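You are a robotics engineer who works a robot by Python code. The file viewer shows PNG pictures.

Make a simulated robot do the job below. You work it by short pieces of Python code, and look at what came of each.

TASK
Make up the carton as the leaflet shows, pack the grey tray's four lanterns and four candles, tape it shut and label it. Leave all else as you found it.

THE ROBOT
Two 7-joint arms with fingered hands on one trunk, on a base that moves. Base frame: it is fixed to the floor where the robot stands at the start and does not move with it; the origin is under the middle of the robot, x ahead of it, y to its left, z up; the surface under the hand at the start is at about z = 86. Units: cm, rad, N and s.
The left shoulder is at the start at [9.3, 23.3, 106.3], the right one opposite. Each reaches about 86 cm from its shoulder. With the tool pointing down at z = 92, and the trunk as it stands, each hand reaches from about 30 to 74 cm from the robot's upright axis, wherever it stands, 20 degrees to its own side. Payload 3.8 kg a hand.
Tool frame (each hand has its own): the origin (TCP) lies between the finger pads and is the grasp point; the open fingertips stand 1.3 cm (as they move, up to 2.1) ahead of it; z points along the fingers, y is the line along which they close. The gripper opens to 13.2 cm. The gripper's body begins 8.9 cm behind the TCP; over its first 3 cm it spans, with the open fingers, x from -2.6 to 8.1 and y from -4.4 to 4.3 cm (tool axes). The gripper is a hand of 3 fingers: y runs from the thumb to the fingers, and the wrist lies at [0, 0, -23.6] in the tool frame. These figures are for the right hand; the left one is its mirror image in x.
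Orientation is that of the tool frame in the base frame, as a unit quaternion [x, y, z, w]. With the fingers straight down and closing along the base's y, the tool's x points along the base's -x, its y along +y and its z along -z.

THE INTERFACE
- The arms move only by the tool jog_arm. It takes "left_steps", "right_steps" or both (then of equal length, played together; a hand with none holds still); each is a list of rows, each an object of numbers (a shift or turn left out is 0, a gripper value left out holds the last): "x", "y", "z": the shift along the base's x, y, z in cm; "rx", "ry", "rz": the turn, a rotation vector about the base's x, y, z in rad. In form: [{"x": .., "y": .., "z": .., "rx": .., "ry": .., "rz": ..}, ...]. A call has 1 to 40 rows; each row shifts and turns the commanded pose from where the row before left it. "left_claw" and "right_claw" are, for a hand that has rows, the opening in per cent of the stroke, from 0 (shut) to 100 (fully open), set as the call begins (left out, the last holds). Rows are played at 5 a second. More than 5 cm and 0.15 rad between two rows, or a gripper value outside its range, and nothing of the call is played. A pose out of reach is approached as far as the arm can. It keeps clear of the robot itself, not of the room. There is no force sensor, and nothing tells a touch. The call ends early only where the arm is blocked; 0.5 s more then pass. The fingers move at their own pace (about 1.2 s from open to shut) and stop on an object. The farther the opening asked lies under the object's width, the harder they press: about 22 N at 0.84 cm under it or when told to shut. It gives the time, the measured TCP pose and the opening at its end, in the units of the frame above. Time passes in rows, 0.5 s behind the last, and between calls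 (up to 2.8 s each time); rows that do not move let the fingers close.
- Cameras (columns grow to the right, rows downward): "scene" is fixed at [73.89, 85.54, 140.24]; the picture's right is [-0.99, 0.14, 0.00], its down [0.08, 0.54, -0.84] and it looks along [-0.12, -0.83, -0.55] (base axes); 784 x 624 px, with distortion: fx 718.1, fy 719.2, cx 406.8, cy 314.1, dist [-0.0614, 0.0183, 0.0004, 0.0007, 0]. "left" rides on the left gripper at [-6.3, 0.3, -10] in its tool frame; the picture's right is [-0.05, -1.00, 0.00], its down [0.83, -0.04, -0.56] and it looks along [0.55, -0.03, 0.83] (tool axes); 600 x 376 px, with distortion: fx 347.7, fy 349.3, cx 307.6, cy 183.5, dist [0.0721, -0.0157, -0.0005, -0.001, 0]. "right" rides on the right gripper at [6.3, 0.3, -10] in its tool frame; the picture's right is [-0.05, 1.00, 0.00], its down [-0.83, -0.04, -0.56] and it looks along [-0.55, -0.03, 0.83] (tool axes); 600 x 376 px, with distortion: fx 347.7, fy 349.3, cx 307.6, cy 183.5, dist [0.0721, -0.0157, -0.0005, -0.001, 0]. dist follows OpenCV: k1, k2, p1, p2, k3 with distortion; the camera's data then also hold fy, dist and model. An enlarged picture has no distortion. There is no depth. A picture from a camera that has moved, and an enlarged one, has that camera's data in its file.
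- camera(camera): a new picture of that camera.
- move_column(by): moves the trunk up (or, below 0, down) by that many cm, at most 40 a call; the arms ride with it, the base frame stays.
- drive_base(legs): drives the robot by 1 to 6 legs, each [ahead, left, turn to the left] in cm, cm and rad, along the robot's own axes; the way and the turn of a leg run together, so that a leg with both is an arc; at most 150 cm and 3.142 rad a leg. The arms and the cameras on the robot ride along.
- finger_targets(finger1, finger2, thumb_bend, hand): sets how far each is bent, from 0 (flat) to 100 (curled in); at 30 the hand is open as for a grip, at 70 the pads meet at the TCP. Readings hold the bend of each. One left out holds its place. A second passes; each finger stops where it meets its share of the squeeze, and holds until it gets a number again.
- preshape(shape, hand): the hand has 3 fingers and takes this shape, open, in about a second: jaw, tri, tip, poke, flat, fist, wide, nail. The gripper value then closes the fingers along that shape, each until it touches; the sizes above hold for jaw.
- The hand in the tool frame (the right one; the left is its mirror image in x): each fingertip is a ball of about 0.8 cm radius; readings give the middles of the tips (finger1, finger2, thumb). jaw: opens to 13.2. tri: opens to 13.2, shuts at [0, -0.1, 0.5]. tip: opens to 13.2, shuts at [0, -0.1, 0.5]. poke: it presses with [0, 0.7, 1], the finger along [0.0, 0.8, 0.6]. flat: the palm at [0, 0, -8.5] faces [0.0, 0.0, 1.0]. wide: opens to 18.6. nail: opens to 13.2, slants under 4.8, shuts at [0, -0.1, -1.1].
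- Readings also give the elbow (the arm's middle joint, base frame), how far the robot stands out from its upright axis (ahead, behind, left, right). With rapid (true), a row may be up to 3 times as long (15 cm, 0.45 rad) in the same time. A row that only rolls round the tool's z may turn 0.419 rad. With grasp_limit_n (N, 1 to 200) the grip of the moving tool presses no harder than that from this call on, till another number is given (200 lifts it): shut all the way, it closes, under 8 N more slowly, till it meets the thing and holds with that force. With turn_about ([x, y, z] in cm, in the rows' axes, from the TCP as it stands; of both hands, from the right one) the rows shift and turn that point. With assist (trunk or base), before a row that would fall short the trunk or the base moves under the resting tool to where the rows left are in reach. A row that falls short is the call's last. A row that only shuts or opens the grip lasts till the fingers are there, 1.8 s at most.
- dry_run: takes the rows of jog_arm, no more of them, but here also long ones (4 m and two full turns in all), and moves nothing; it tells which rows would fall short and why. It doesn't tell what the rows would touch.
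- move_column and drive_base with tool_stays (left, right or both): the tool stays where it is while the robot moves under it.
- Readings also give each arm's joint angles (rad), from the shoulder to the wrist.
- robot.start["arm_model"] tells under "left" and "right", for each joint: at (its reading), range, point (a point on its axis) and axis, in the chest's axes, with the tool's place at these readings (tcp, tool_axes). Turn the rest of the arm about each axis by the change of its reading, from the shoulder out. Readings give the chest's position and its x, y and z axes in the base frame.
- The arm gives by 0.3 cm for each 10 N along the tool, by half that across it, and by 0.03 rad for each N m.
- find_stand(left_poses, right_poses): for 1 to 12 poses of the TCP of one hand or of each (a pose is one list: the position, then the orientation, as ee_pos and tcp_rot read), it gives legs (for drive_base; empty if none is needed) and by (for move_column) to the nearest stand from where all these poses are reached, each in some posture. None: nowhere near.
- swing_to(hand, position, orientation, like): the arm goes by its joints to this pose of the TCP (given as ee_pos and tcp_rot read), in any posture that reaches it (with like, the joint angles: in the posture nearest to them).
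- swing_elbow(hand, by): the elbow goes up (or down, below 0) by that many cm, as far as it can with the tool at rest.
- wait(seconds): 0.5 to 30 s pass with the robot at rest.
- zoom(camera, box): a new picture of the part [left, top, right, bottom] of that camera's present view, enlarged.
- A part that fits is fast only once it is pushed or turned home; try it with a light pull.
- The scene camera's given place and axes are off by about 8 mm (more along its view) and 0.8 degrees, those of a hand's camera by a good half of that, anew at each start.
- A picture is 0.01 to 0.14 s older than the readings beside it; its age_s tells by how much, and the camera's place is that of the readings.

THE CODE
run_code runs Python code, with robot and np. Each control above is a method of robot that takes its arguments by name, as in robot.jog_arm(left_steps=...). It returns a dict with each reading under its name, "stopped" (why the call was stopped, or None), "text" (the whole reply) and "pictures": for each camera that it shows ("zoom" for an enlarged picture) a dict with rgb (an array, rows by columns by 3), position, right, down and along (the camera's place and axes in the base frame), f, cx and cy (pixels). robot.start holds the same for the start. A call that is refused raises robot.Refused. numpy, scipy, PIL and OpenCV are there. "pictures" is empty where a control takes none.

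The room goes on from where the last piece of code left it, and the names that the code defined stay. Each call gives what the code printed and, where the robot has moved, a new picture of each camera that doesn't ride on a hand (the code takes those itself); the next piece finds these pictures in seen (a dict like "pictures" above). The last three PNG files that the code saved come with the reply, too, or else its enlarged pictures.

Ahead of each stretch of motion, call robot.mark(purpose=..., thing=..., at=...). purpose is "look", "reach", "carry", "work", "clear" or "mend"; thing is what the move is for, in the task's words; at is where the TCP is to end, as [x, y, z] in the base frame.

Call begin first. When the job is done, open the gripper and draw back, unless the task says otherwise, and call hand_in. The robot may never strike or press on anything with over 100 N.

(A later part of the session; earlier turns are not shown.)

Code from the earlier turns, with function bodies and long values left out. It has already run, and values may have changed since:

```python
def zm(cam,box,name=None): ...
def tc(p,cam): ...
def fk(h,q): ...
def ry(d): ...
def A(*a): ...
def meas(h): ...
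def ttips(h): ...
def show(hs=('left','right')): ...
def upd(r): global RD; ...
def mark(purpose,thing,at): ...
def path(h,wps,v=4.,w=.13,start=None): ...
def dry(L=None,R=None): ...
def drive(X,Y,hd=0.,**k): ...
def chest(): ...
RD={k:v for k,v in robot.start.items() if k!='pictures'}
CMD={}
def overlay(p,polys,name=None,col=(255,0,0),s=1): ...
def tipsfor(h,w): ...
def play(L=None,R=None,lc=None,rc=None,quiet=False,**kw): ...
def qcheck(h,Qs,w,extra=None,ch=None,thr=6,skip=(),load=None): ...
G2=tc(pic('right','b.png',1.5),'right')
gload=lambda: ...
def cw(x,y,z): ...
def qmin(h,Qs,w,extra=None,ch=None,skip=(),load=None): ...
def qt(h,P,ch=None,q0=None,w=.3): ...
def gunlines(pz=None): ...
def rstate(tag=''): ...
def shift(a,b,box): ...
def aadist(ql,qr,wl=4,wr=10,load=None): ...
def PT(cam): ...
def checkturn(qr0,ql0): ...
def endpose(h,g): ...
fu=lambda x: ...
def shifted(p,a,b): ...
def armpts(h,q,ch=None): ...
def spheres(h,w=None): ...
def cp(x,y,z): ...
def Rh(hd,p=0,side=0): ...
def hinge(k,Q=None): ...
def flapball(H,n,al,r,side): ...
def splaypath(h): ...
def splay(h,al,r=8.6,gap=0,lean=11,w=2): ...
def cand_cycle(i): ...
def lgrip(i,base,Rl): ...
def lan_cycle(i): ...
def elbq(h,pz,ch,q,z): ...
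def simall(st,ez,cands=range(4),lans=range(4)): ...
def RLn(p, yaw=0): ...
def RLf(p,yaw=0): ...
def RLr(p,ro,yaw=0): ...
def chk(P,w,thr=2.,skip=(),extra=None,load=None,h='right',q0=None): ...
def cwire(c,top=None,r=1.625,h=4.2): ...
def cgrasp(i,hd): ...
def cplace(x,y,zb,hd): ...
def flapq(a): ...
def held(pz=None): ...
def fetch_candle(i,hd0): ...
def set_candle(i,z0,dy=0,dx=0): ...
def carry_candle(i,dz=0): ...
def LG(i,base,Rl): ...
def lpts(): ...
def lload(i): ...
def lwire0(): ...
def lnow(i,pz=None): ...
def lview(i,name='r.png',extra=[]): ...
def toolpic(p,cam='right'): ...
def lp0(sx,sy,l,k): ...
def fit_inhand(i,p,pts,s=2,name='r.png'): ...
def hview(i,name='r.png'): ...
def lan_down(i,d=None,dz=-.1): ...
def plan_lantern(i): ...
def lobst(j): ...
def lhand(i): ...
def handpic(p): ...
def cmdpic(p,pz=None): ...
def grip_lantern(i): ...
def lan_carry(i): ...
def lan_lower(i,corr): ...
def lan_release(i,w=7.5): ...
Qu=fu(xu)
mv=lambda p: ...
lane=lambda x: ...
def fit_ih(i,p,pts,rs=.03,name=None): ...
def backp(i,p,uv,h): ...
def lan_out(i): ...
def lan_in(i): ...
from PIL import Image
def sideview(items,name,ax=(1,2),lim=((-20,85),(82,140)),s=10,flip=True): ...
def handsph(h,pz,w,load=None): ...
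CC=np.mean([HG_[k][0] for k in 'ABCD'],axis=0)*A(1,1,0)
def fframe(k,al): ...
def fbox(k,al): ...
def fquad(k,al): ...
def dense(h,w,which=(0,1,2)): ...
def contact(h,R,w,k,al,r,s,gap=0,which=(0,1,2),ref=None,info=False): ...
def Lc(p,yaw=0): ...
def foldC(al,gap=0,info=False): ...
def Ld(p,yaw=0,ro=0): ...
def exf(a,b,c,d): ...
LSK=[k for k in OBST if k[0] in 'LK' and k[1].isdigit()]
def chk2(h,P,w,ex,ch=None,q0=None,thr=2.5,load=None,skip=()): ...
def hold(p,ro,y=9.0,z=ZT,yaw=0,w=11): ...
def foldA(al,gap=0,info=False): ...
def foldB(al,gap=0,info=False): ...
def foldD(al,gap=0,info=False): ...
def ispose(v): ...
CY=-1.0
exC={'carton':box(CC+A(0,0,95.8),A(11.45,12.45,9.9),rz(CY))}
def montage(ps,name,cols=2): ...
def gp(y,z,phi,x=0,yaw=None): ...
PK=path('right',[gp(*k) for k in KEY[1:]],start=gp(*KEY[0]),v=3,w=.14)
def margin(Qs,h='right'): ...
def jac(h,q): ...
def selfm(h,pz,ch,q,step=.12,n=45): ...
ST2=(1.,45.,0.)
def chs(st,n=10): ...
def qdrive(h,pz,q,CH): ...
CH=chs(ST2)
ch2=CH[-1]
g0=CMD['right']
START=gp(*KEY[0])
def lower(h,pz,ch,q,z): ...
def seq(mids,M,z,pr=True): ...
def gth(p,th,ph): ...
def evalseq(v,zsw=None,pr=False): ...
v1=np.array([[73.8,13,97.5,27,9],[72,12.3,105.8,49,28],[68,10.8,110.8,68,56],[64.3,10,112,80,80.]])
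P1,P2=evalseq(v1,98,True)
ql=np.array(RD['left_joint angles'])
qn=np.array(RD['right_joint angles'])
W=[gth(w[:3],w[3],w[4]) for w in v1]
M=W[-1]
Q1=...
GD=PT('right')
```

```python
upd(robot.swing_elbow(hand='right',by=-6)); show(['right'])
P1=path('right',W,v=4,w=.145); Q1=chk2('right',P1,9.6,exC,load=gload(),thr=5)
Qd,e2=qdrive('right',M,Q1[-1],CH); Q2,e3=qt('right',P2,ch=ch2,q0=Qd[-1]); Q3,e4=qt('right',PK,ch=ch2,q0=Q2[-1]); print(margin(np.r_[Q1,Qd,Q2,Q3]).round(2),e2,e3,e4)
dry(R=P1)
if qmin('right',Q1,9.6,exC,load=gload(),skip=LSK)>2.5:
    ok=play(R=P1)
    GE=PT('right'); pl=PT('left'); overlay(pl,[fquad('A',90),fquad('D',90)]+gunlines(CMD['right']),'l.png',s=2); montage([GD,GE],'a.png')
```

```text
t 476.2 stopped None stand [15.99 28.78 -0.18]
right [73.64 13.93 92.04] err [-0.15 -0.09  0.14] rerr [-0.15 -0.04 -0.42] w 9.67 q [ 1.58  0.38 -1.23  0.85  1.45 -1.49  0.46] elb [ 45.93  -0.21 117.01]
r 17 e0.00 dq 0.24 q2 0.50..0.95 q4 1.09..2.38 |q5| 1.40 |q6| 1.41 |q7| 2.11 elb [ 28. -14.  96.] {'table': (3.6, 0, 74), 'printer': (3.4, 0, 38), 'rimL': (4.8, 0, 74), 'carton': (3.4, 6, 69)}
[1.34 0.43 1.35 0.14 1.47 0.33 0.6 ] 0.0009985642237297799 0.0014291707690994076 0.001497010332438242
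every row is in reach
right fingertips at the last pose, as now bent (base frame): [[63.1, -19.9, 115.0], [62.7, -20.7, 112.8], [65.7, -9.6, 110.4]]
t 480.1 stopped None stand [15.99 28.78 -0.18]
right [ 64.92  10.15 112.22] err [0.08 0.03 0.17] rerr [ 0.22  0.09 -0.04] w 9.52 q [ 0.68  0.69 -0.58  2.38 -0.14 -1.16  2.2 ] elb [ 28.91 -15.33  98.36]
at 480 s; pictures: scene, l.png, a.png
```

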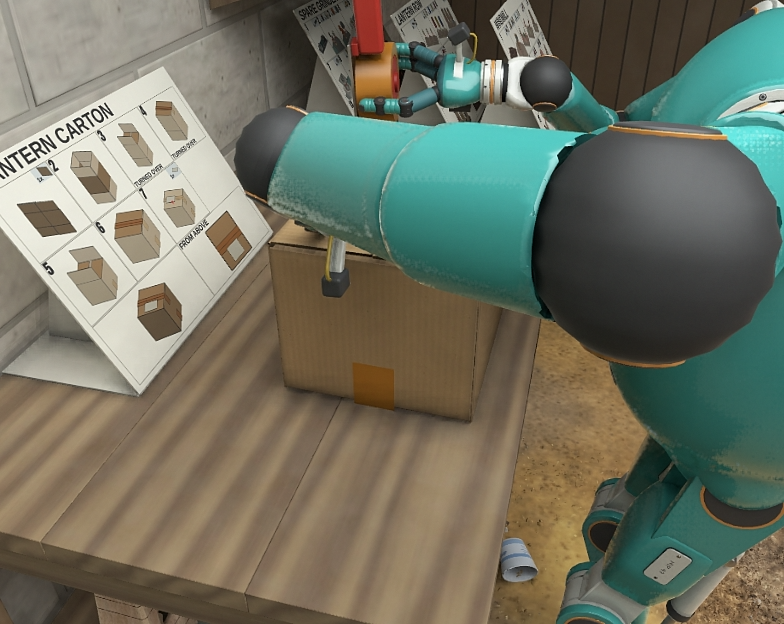

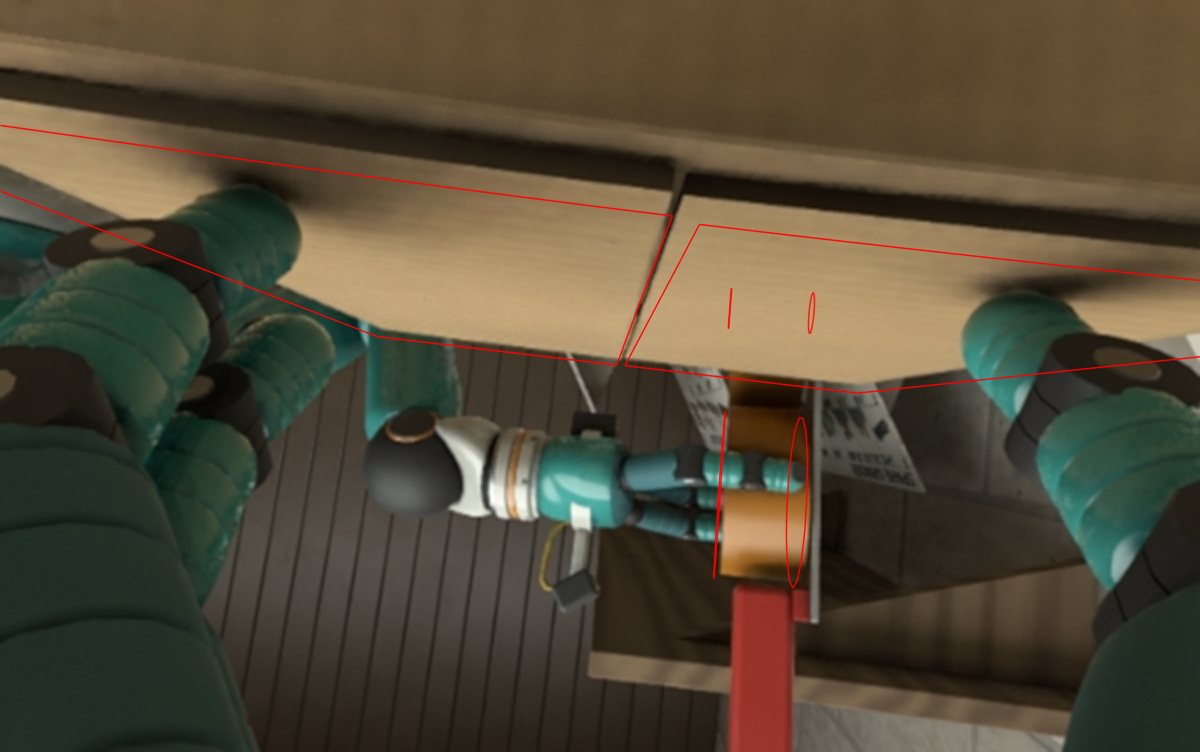

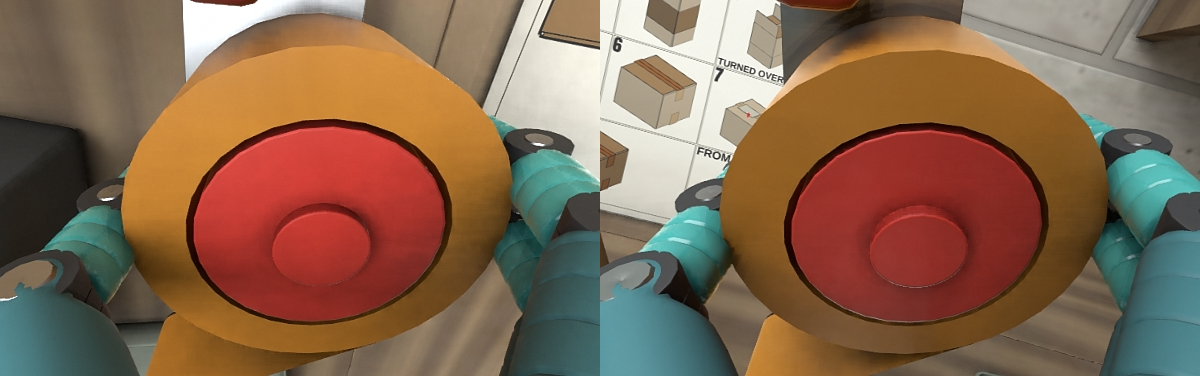

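```python
Lb=PT('left'); Sb=PT('scene'); lp=CMD['left']; rp=CMD['right']; mL0=meas('left')
mark('carry','tape gun',START[0])
r=drive(ST2[0],ST2[1],0.,tool_stays='both')
show(); print('left moved',meas('left')[0]-mL0[0],(ttips('left')-CC).round(2).tolist())
La=PT('left'); overlay(La,[fquad('A',90),fquad('D',90),Qu['C']]+gunlines(meas('right')),'l.png',s=2)
Sa=PT('scene'); print('carton shift px',shift(Sb,Sa,[275,340,480,425]))
```

```text
t 485.2 stopped None stand [ 1.2  45.06 -0.  ]
left [ 54.41  44.67 107.23] err [0. 0. 0.] rerr [0. 0. 0.] w 11.0 q [ 1.53  0.84 -1.18  1.32 -0.83  1.06  0.62] elb [ 33.15  82.38 120.28]
right [ 64.79  10.29 112.25] err [0. 0. 0.] rerr [0. 0. 0.] w 9.54 q [ 0.55  1.09 -0.27  1.88  0.17 -0.56  2.24] elb [ 15.71  -5.75 105.43]
t 485.2 stopped None stand [ 1.2  45.06 -0.  ]
left [ 54.41  44.67 107.23] err [0. 0. 0.] rerr [0. 0. 0.] w 11.0 q [ 1.53  0.84 -1.18  1.32 -0.83  1.06  0.62] elb [ 33.15  82.38 120.28]
right [ 64.79  10.29 112.25] err [0. 0. 0.] rerr [0. 0. 0.] w 9.54 q [ 0.55  1.09 -0.27  1.88  0.17 -0.56  2.24] elb [ 15.71  -5.75 105.43]
left moved [-0.    0.09  0.07] [[-6.34, 9.69, 106.46], [-6.22, 8.31, 108.32], [6.39, 8.76, 106.52]]
carton shift px [-0.94  0.51]
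at 485 s; pictures: scene, l.png
```

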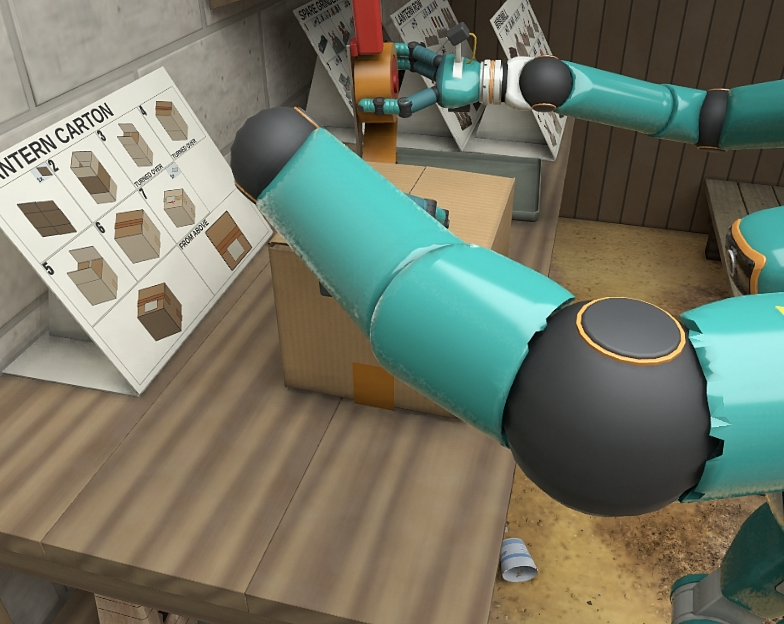

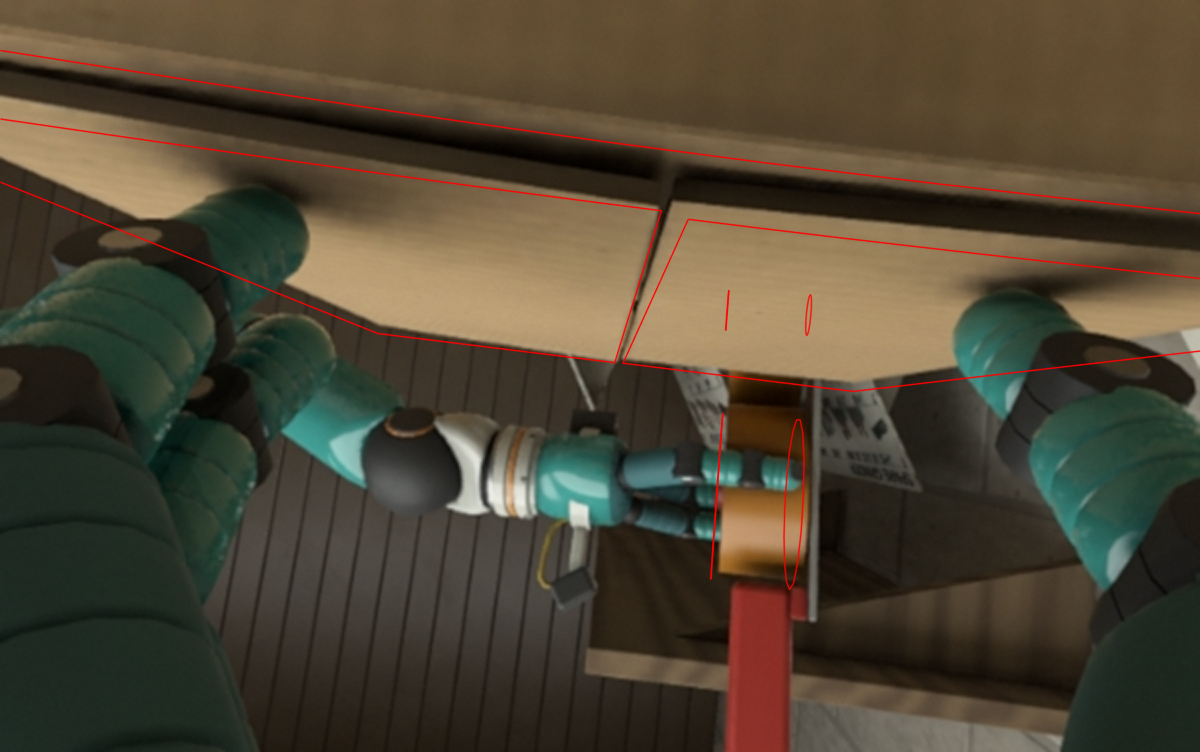

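```python
CMD['left']=lp; CMD['right']=rp
P2=path('right',[gp(-18.5,100.6,108),gp(-15.2,99.2,112)],v=3.3,w=.14); Q2=chk2('right',P2,9.6,exC,load=gload(),thr=4)
Q3=chk2('right',PK,9.6,exC,None,Q2[-1],load=gload(),thr=-.7); print(margin(Q3).round(2))
dry(R=P2+PK[:31])
ok=play(R=P2); e0=rstate('free')
montage([GE,PT('right')],'a.png')
```

```text
r 6 e0.00 dq 0.12 q2 0.67..1.02 q4 1.98..2.25 |q5| 0.12 |q6| 0.82 |q7| 2.51 elb [ 8.  1. 93.] {'carton': (1.2, 5, 74)}
r 35 e0.00 dq 0.10 q2 0.05..0.74 q4 1.52..2.38 |q5| 0.66 |q6| 1.71 |q7| 2.50 elb [ 30.  23. 100.] {'carton': (-0.9, 5, 76)}
[1.35 0.45 1.32 0.13 2.2  0.3  0.5 ]
right hand would fall short: row 32, 33, 34 (row 32: the arm would meet the other arm; short by 2.2 cm and 0.07 rad; another posture of the arm reaches the last pose; with assist the robot looks for a place from which the rows are in reach)
right fingertips at the last pose, as now bent (base frame): [[71.9, 28.7, 114.8], [71.0, 26.6, 114.1], [73.5, 31.4, 103.7]]
t 486.8 stopped None stand [ 1.2  45.06 -0.  ]
right [ 54.73  11.11 107.27] err [-0.02  0.26  0.18] rerr [ 0.01 -0.14  0.19] w 9.54 q [ 0.2   0.68  0.    2.25 -0.05 -0.83  2.53] elb [ 7.75  0.94 93.06]
free roller(carton) [ -0.03 -14.95  99.38] err [-0.03  0.26  0.18] rerr [ 0.01 -0.14  0.19] w 9.54 | left err [-0.01  0.04  0.94]
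at 487 s; pictures: scene, a.png
```

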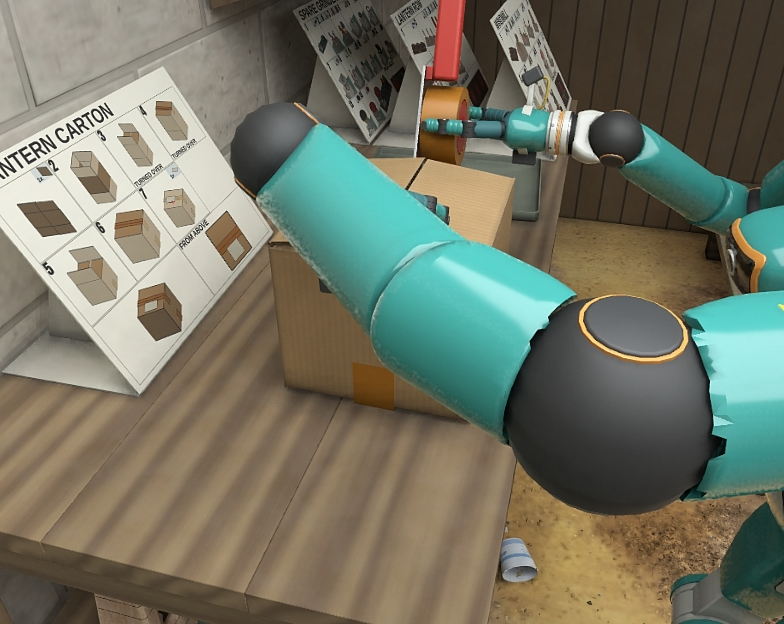

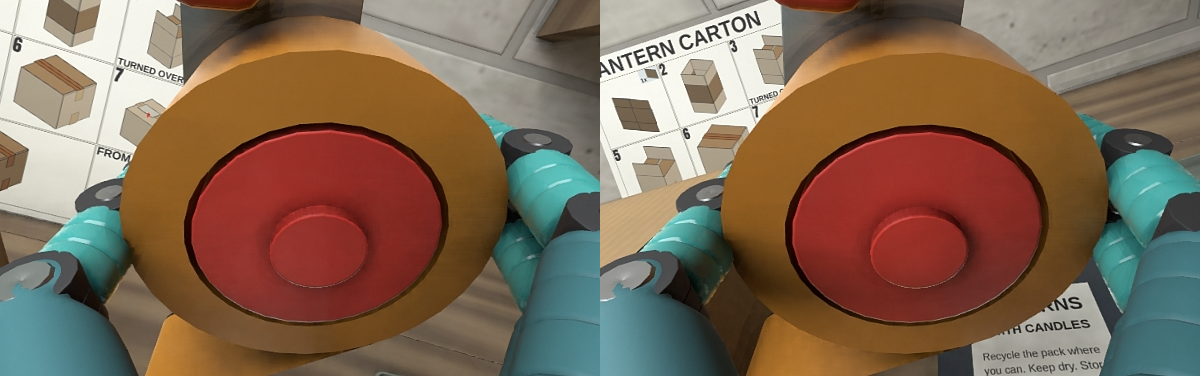

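```python
CMD['left']=(lp[0]+A(0,0,.52),lp[1])
mark('work','tape gun: tape along the top seam',gp(13.1,99.7,8)[0])
Lrows=[(lp[0]+A(0,0,z),lp[1]) for z in(.25,0,0,0,0)]
ok=play(L=Lrows,R=[gp(y,99.2,112) for y in(-14.6,-14.0,-13.5,-13.1,-13.1)]); e1=rstate('touch')
print((ttips('left')-CC).round(2).tolist())
La=PT('left'); overlay(La,[fquad('A',90),fquad('D',90),Qu['C']]+gunlines(meas('right')),'l.png',s=2); GF=PT('right'); montage([GE,GF],'a.png')
Sa2=PT('scene'); print('carton shift px',shift(Sa,Sa2,[275,340,400,410]))
```

```text
t 488.3 stopped None stand [ 1.2  45.06 -0.  ]
left [ 54.52  44.71 107.19] err [0.03 0.12 0.48] rerr [-0.46 -0.77 -0.35] w 11.03 q [ 1.52  0.84 -1.17  1.32 -0.83  1.06  0.62] elb [ 33.42  82.63 119.91]
right [ 54.81  12.79 107.28] err [ 0.02 -0.16  0.19] rerr [-0.92  0.01 -0.17] w 9.62 q [ 0.23  0.65 -0.05  2.27 -0.11 -0.87  2.52] elb [ 8.88  1.66 92.91]
touch roller(carton) [  0.05 -13.39  99.24] err [ 0.04 -0.29  0.04] rerr [-0.92  0.01 -0.17] w 9.62 | left err [0.03 0.12 0.48]
[[-6.27, 9.72, 106.27], [-6.13, 8.37, 108.24], [6.5, 8.78, 106.53]]
carton shift px [0.02 0.01]
at 488 s; pictures: scene, l.png, a.png
```

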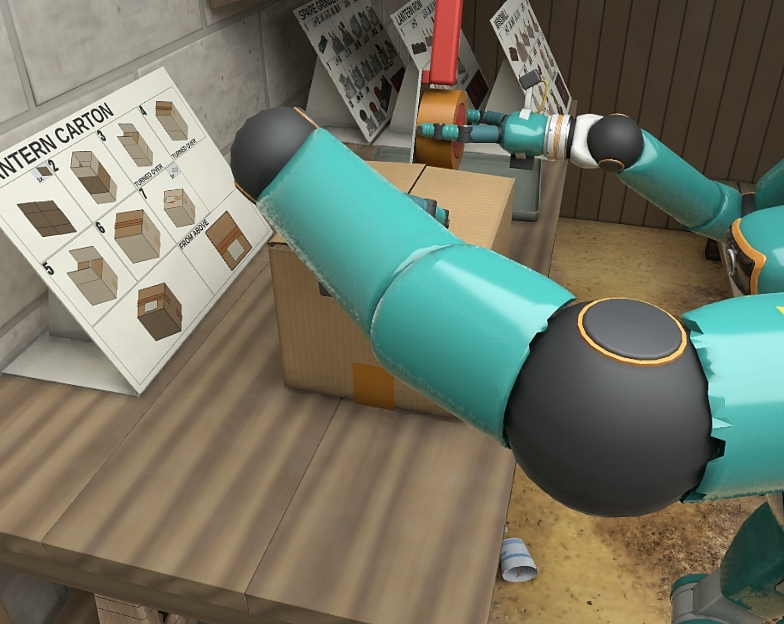

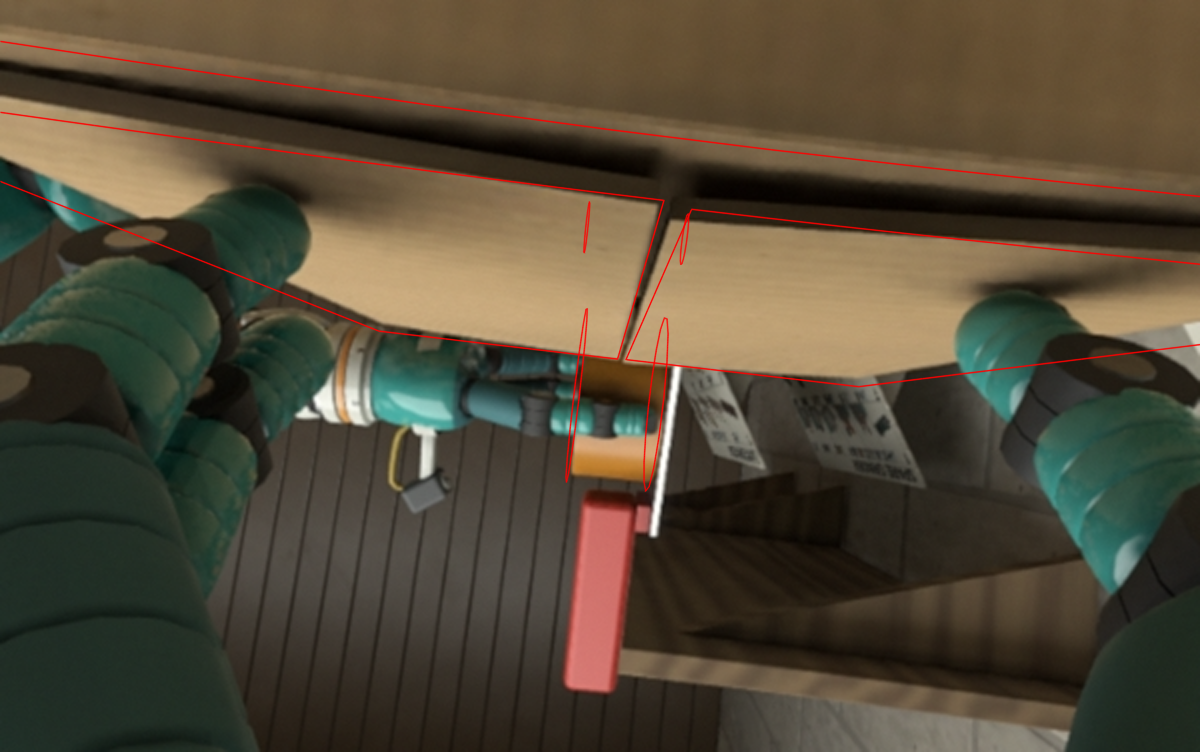

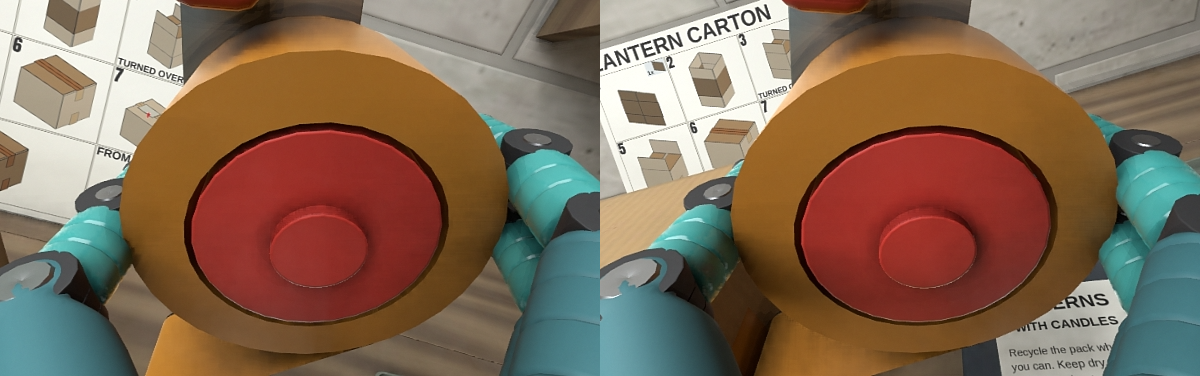

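```python
T1=[(-13.2,100.5,112),(-13.2,102.0,111.5),(-13.2,103.4,110.5),(-13.25,104.5,109.5),(-13.35,105.3,108),(-13.3,105.85,106),(-13.0,106.27,104),(-12.6,106.55,101),(-12.05,106.65,98),(-11.3,106.58,95),(-10.2,106.46,92),(-8.7,106.42,90)]
lp2=(lp[0]+A(0,0,-.12),ry(.9)*lp[1])
ok=play(L=[lp2]*len(T1),R=[gp(*k) for k in T1],quiet=True); e1=rstate('top')
print((ttips('left')-CC).round(2).tolist())
La=PT('left'); overlay(La,[fquad('A',90),fquad('D',90),Qu['C']],'l.png',s=2); GF=PT('right'); montage([GE,GF],'a.png')
Sa2=PT('scene'); print('carton shift px',shift(Sa,Sa2,[275,340,400,410]))
z=zm('scene',[360,110,520,240]); Image.fromarray(z['rgb']).save('b.png')
```

```text
top roller(carton) [ -0.14  -8.37 106.98] err [-0.13  0.33  0.56] rerr [ 0.91 -0.13  0.46] w 9.63 | left err [0.04 0.07 0.59]
[[-6.19, 9.68, 106.3], [-6.1, 8.32, 108.26], [6.45, 8.68, 106.47]]
carton shift px [-0.25  0.14]
at 491 s; pictures: scene, l.png, a.png, b.png
```

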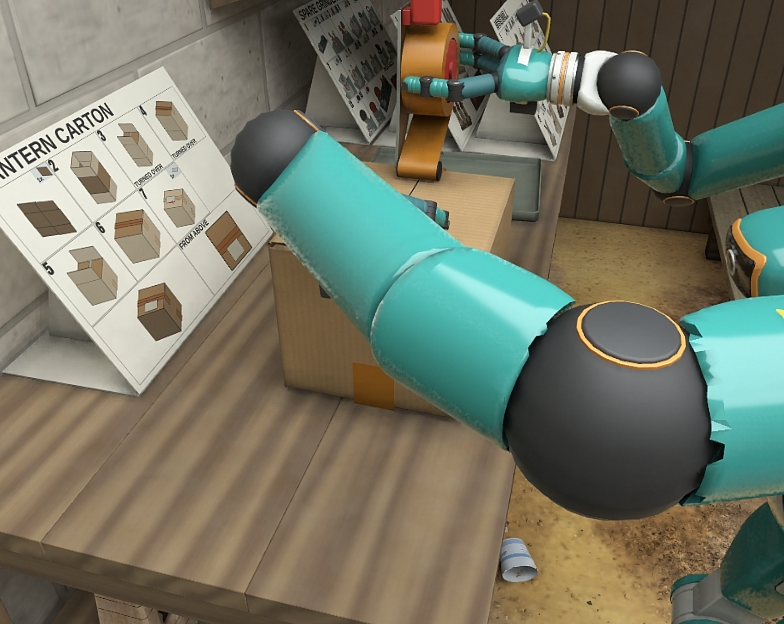

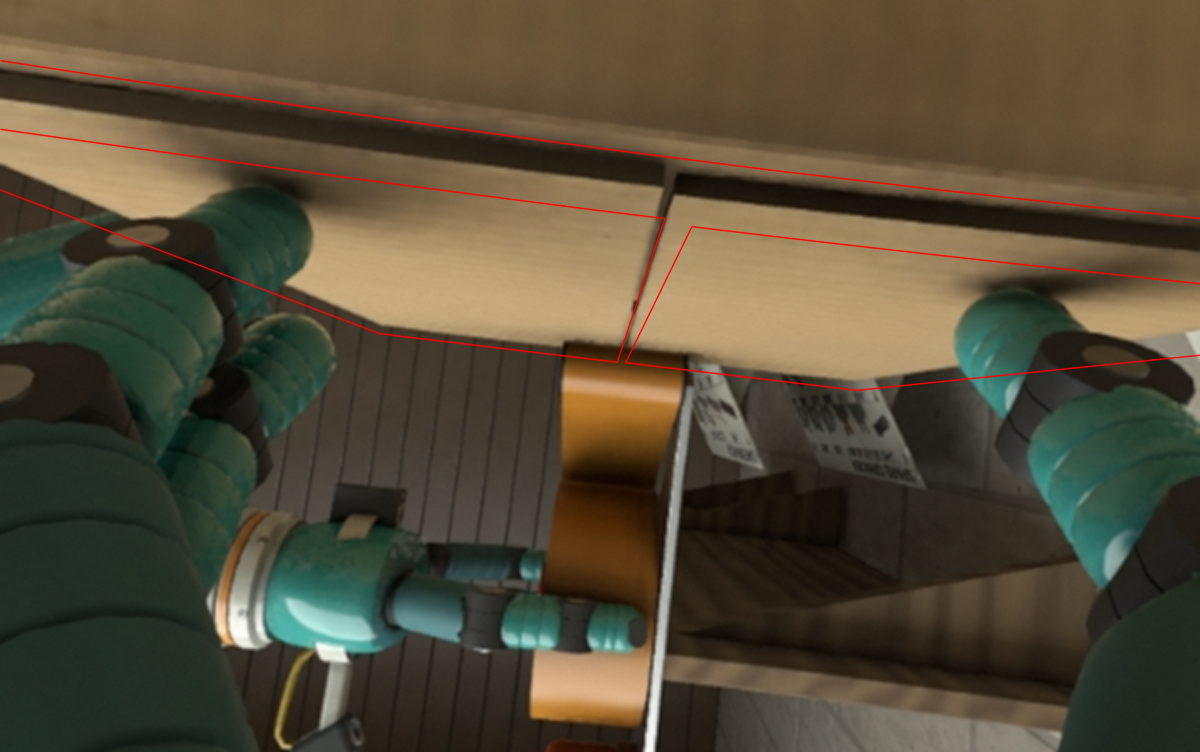

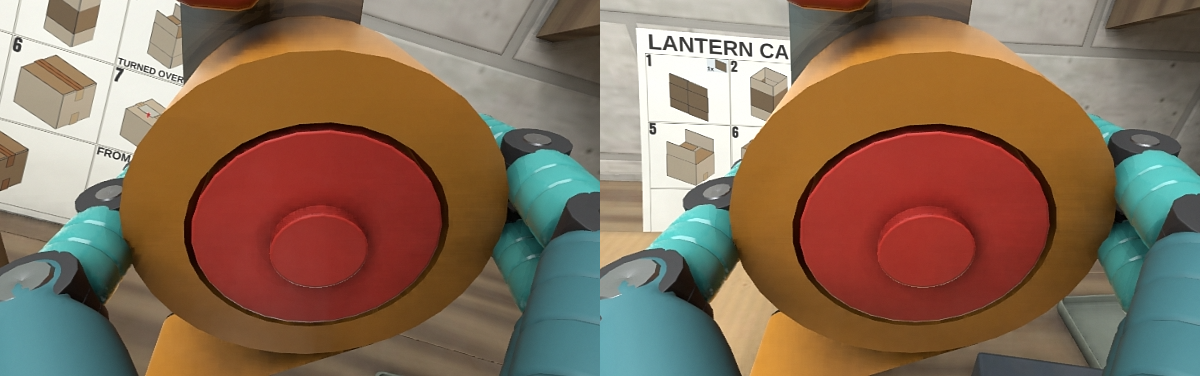

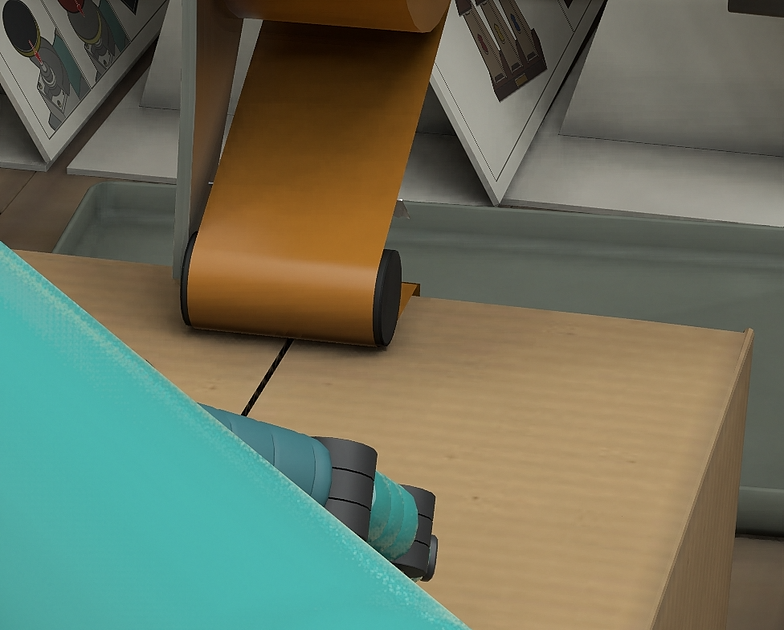

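```python
T2=[(y,106.48,89) for y in np.linspace(-7,9.2,9)]
Pt=[gp(*k) for k in T2]; Qs=chk2('right',Pt,9.6,{},load=gload()); ql=np.array(RD['left_joint angles']); print('arms',[aadist(ql,b,11,9.6,load=gload()) for b in Qs])
ok=play(R=Pt,quiet=True); e1=rstate('top'); show()
La=PT('left'); overlay(La,[fquad('A',90),fquad('D',90),Qu['C']],'l.png',s=2)
Sa2=PT('scene'); print('carton shift px',shift(Sa,Sa2,[275,340,400,410]))
z=zm('scene',[330,110,520,260]); Image.fromarray(z['rgb']).save('b.png')
```

```text
r 9 e0.00 dq 0.06 q2 0.32..0.73 q4 2.16..2.37 |q5| 0.50 |q6| 1.61 |q7| 2.29 elb [29. 17. 99.] {}
arms [13.5, 11.6, 9.8, 8.0, 6.3, 4.7, 3.3, 2.3, 2.2]
top roller(carton) [  0.01   9.55 106.94] err [0.02 0.35 0.46] rerr [ 0.5  -0.05  0.34] w 9.64 | left err [0.02 0.08 0.56]
t 493.4 stopped None stand [ 1.2  45.06 -0.  ]
left [ 54.51  44.67 107.15] err [0.02 0.08 0.56] rerr [-0.66 -1.71 -0.13] w 10.99 q [ 1.52  0.84 -1.17  1.33 -0.83  1.06  0.62] elb [ 33.18  82.56 119.74]
right [ 55.29  39.34 117.81] err [0.04 0.26 0.41] rerr [ 0.5  -0.05  0.34] w 9.64 q [ 0.98  0.34 -0.69  2.15 -0.48 -1.63  2.31] elb [29.53 17.12 99.7 ]
carton shift px [-0.21  0.1 ]
at 493 s; pictures: scene, l.png, b.png
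```

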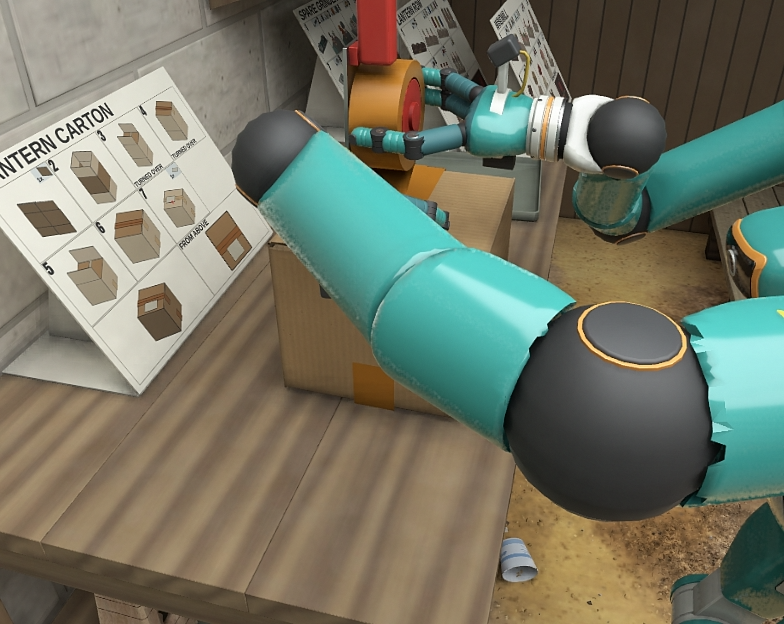

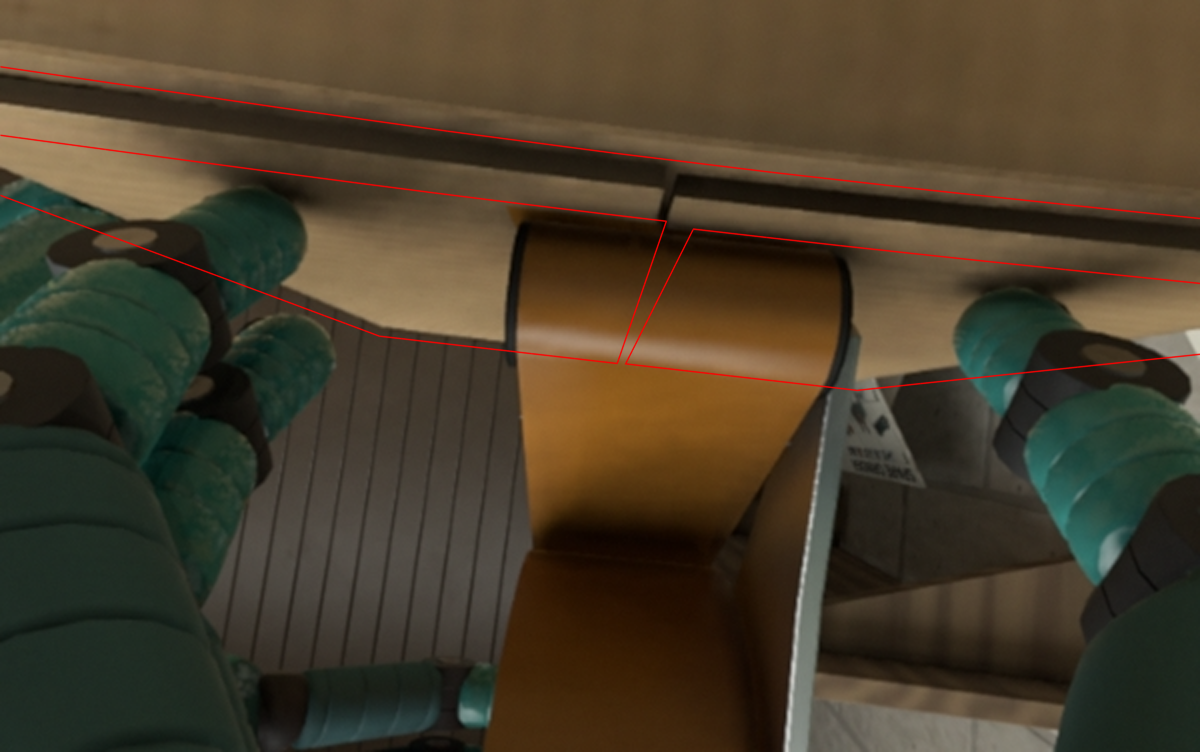

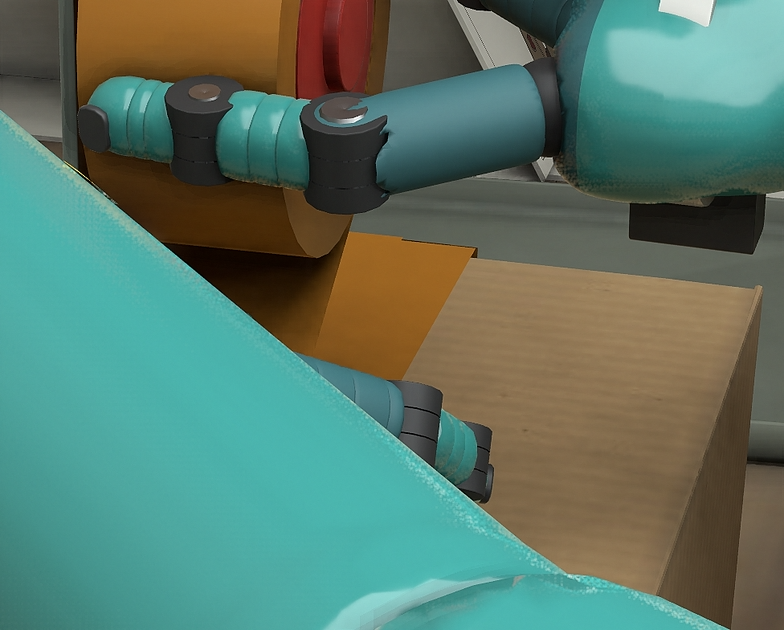

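```python
def Lp(p,lean): return ry(-lean)*RLr(p,180,CY)
def pinpose(z):
    R=Lp(80,20); tp=R.apply(tipsfor('left',11)); i=tp[:,2].argmin(); return (cw(-5.3,-6.5,z+.8)-tp[i],R)
PIN=pinpose(105.6-.3); print(PIN[0])
lq=CMD['left']
LW=[(lq[0]+A(0,1.8,2.6),lq[1]),(A(51.5,52.5,114.5),Lp(43,2)),(A(44.5,57,123.5),Lp(54,8)),(A(43,52,131.5),Lp(66,14)),(A(47,39,130),Lp(77,18)),(A(53,30.5,119),Lp(80,20)),(PIN[0]+A(0,0,3),PIN[1]),(PIN[0]+A(0,0,1),PIN[1]),PIN]
PLp=path('left',LW,v=4.4,w=.14); n=len(PLp); print(n)
rot=[(np.interp(ph,[26,89],[11.2,9.2]),106.55,ph) for ph in np.linspace(89,26,11)[1:]]
for k0 in(5,6,7,8):
    TR=[(9.2,106.48,89)]*k0+rot; TR+=[TR[-1]]*(n-len(TR)); PRr=[gp(*k) for k in TR]
    Ql,e=qt('left',PLp); Qr,e2=qt('right',PRr)
    print(k0,e,e2,[aadist(a,b,11,9.6,load=gload()) for a,b in zip(Ql,Qr)])
chk2('left',PLp,11,exC,thr=2); Qr=chk2('right',PRr,9.6,exC,load=gload(),thr=2)
T3=[(11.8,106.5,25),(12.3,106.3,23),(12.7,105.9,21),(12.9,105.3,18),(12.8,104.4,15),(12.75,103,12),(12.75,101.4,9),(12.75,99.6,7)]+[(12.75,99.6,ph) for ph in(14,21,28,35,42,49,54,58)]
Q3=chk2('right',[gp(*k) for k in T3],9.6,exC,None,Qr[-1],load=gload(),thr=2); print([aadist(Ql[-1],b,11,9.6,load=gload()) for b in Q3])
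```

```text
[ 54.68  27.81 108.91]
21
5 0.0017521384933128097 0.0006784319781796028 [2.4, 4.4, 6.3, 7.1, 9.1, 10.6, 6.6, 3.5, 4.1, 5.6, 5.9, 7.1, 10.2, 11.7, 11.1, 10.8, 10.8, 9.7, 7.5, 6.9, 6.6]
6 0.0017521384933128097 0.0006778596953860104 [2.4, 4.4, 6.3, 7.1, 9.1, 11.8, 8.9, 5.2, 3.4, 5.0, 5.7, 6.1, 8.8, 10.4, 10.9, 10.8, 10.8, 9.7, 7.5, 6.9, 6.6]
7 0.0017521384933128097 0.000677288148326308 [2.4, 4.4, 6.3, 7.1, 9.1, 11.8, 11.3, 7.4, 4.2, 3.1, 4.6, 5.4, 7.4, 8.9, 9.9, 9.9, 10.8, 9.7, 7.5, 6.9, 6.6]
8 0.0017521384933128097 0.0006767182621422988 [2.4, 4.4, 6.3, 7.1, 9.1, 11.8, 11.3, 9.9, 6.2, 2.3, 3.7, 5.1, 6.3, 7.3, 8.7, 8.5, 9.9, 9.7, 7.5, 6.9, 6.6]
l 21 e0.00 dq 0.13 q2 0.21..1.31 q4 0.92..1.75 |q5| 1.40 |q6| 1.56 |q7| 1.17 elb [ 33.  58. 131.] {'carton': (-0.4, 20, 20)}
r 21 e0.00 dq 0.08 q2 0.17..0.34 q4 1.76..2.16 |q5| 0.50 |q6| 1.74 |q7| 2.30 elb [ 33.  26. 108.] {'carton': (-0.6, 20, 74)}
r 16 e0.00 dq 0.07 q2 0.06..0.19 q4 1.52..1.87 |q5| 0.64 |q6| 1.73 |q7| 2.01 elb [ 30.  23. 100.] {'carton': (-1.2, 15, 79)}
[6.5, 6.8, 7.3, 8.2, 9.5, 9.9, 10.5, 11.1, 11.1, 11.3, 11.6, 11.9, 10.0, 8.2, 7.1, 6.2]
at 493 s; pictures: none, as the robot has not moved
```

```python
TR=[(9.2,106.48,89)]*4+[(9.2,106.5,87)]+rot; TR+=[TR[-1]]*(n-len(TR)); PRr=[gp(*k) for k in TR]
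Ql,e=qt('left',PLp); Qr,e2=qt('right',PRr); ad=[aadist(a,b,11,9.6,load=gload()) for a,b in zip(Ql,Qr)]; print(ad)
dry(L=PLp,R=PRr)
```

```text
[2.4, 4.4, 6.3, 7.1, 8.8, 10.6, 6.6, 3.5, 4.1, 5.6, 5.9, 7.1, 10.2, 11.7, 11.1, 10.8, 10.8, 9.7, 7.5, 6.9, 6.6]
every row is in reach
left fingertips at the last pose, as now bent (base frame): [[56.4, 8.5, 106.0], [55.3, 6.4, 106.4], [66.8, 2.7, 110.6]]
right fingertips at the last pose, as now bent (base frame): [[71.8, 28.3, 122.4], [70.9, 26.2, 121.9], [73.2, 30.4, 111.2]]
at 493 s; pictures: scene
```

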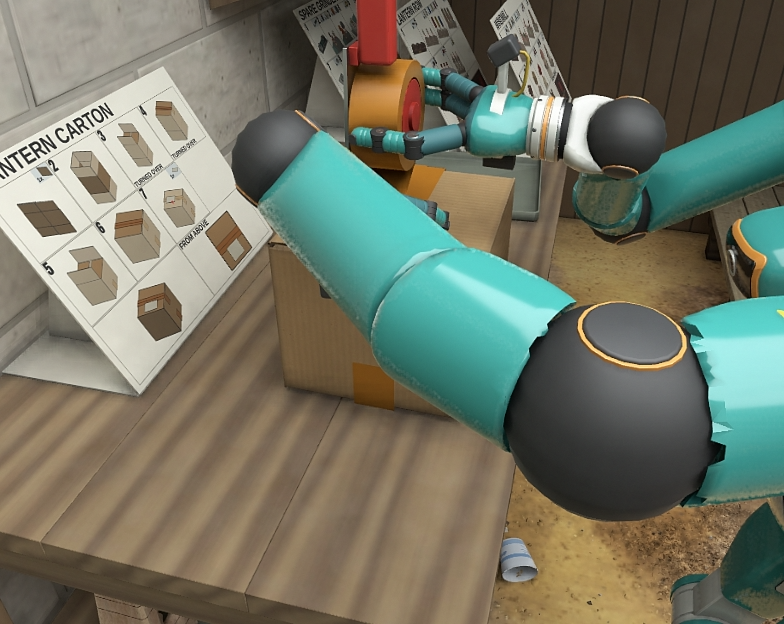

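```python
mark('work','carton: steady it while taping',PIN[0])
ok=play(L=PLp,R=PRr); e1=rstate('corner')
print((ttips('left')-CC).round(2).tolist())
La=PT('left'); overlay(La,[fquad('A',90),fquad('D',90)],'l.png',s=2)
Sa2=PT('scene'); print('carton shift px',shift(Sa,Sa2,[275,340,400,410]))
zs=tc(zm('scene',[250,150,530,430]),'scene'); overlay(zs,[Qu['C']]+gunlines(meas('right')),'b.png',s=1.4)
```

```text
t 498.1 stopped None stand [ 1.2  45.06 -0.  ]
left [ 54.6   28.06 109.22] err [-0.08  0.25  0.31] rerr [ 0.08 -0.04 -0.57] w 10.85 q [ 2.07  0.22 -1.46  0.99 -1.43  1.27  1.16] elb [ 32.97  58.87 130.32]
right [ 55.53  54.   116.55] err [0.02 0.18 0.12] rerr [0.09 0.06 0.02] w 9.72 q [ 1.39  0.19 -1.11  1.76 -0.39 -1.77  1.64] elb [ 34.42  25.77 109.3 ]
corner roller(carton) [  0.01  11.39 106.66] err [0.02 0.19 0.11] rerr [0.09 0.06 0.02] w 9.72 | left err [-0.08  0.25  0.31]
[[-5.35, -6.09, 106.44], [-5.63, -8.44, 106.83], [6.35, -7.65, 111.01]]
carton shift px [-0.42  0.84]
at 498 s; pictures: scene, l.png, b.png
```

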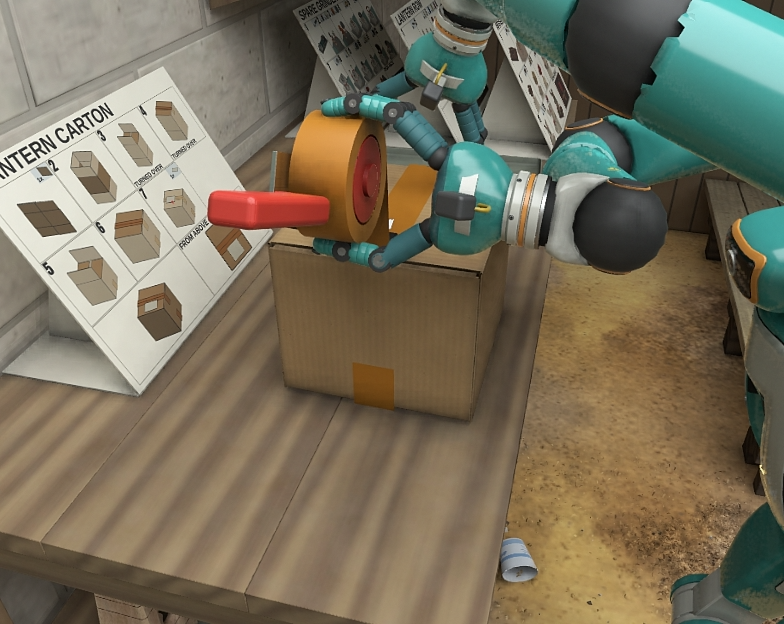

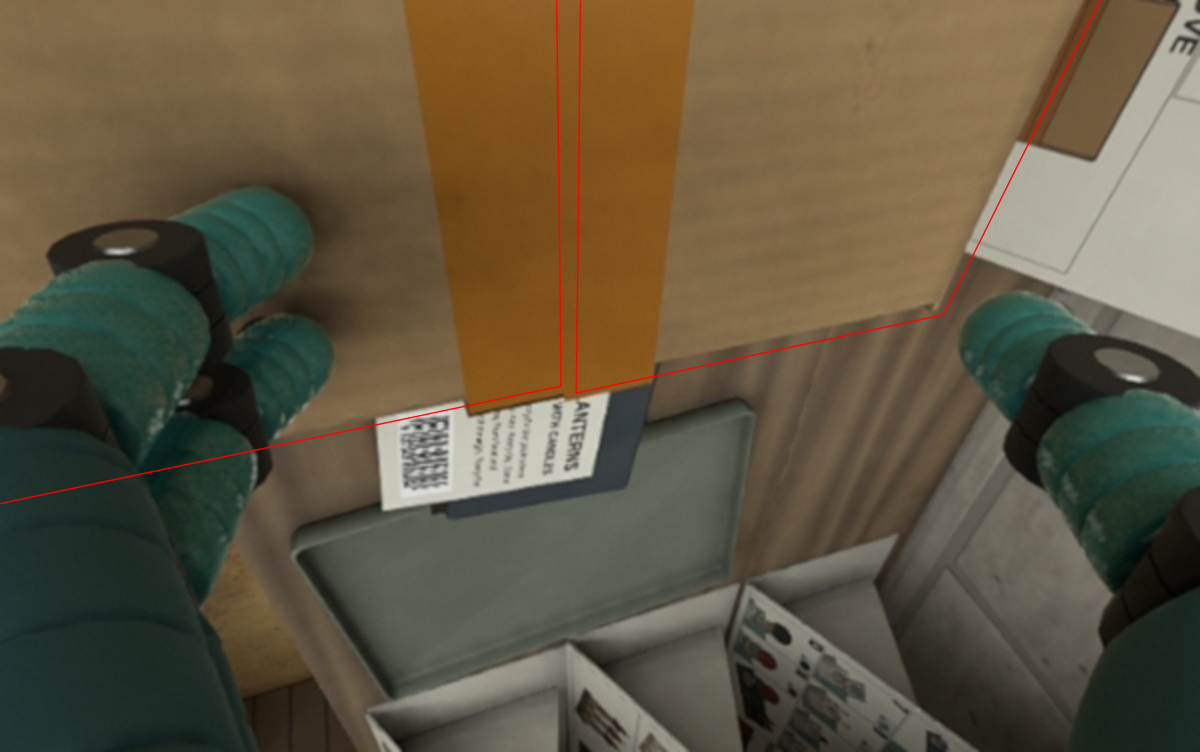

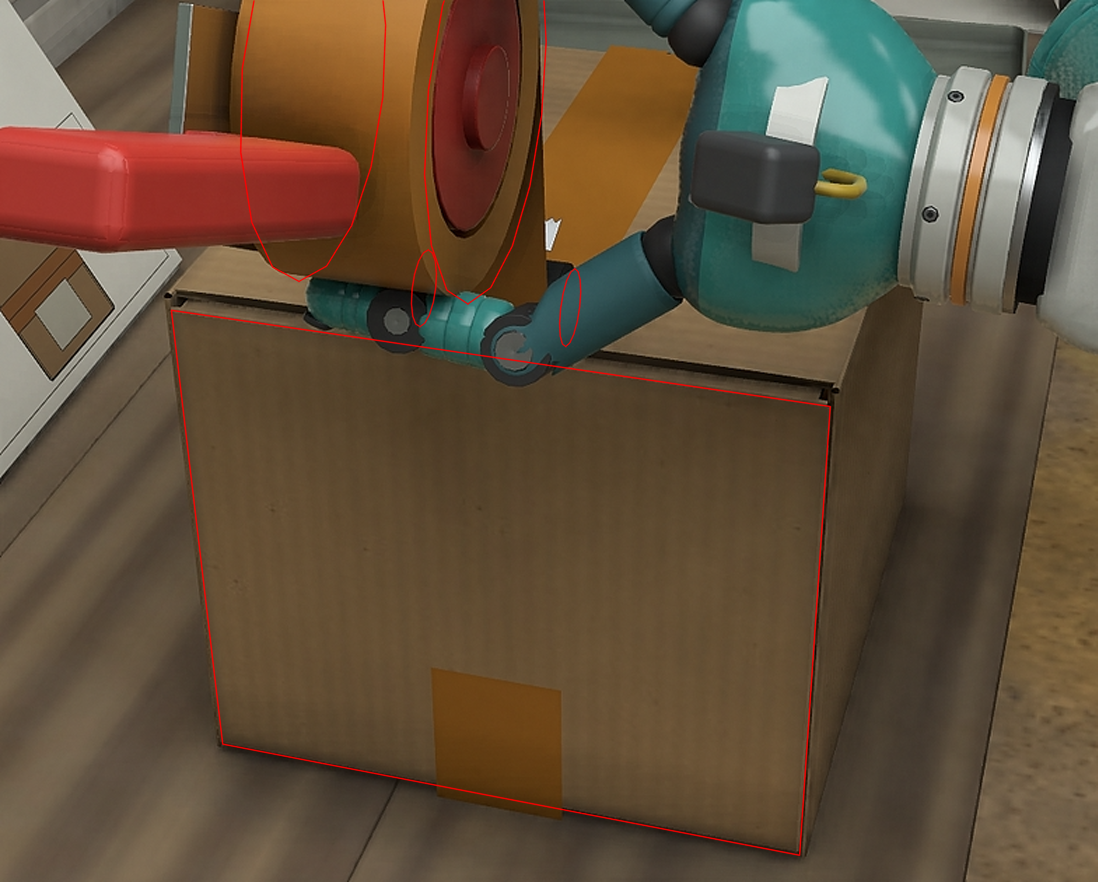

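```python
T3=[(11.3,106.25,26),(11.9,106.2,25),(12.35,106.05,23),(12.75,105.7,21),(13.1,105.25,19),(13.15,104.6,17),(13.05,103.6,14),(13.0,102.3,12),(13.0,100.8,9),(13.0,99.3,7)]
mark('work','tape gun: tape down the left wall',gp(*T3[-1])[0])
ok=play(R=[gp(*k) for k in T3],quiet=True); e1=rstate('wall')
GF=PT('right'); montage([GE,GF],'a.png')
Sa2=PT('scene'); print('carton shift px',shift(Sa,Sa2,[275,365,480,425]))
zs=tc(zm('scene',[250,190,500,430]),'scene'); overlay(zs,[Qu['C']]+gunlines(meas('right')),'b.png',s=1.4)
La=PT('left'); overlay(La,[fquad('A',90),fquad('D',90)],'l.png',s=2)
```

```text
wall roller(carton) [  0.39  12.87 100.67] err [ 0.39 -0.14  1.37] rerr [-3.64 -1.04  0.34] w 7.44 | left err [-0.06  0.17  0.35]
carton shift px [-1.27  0.55]
at 501 s; pictures: scene, a.png, b.png, l.png
```

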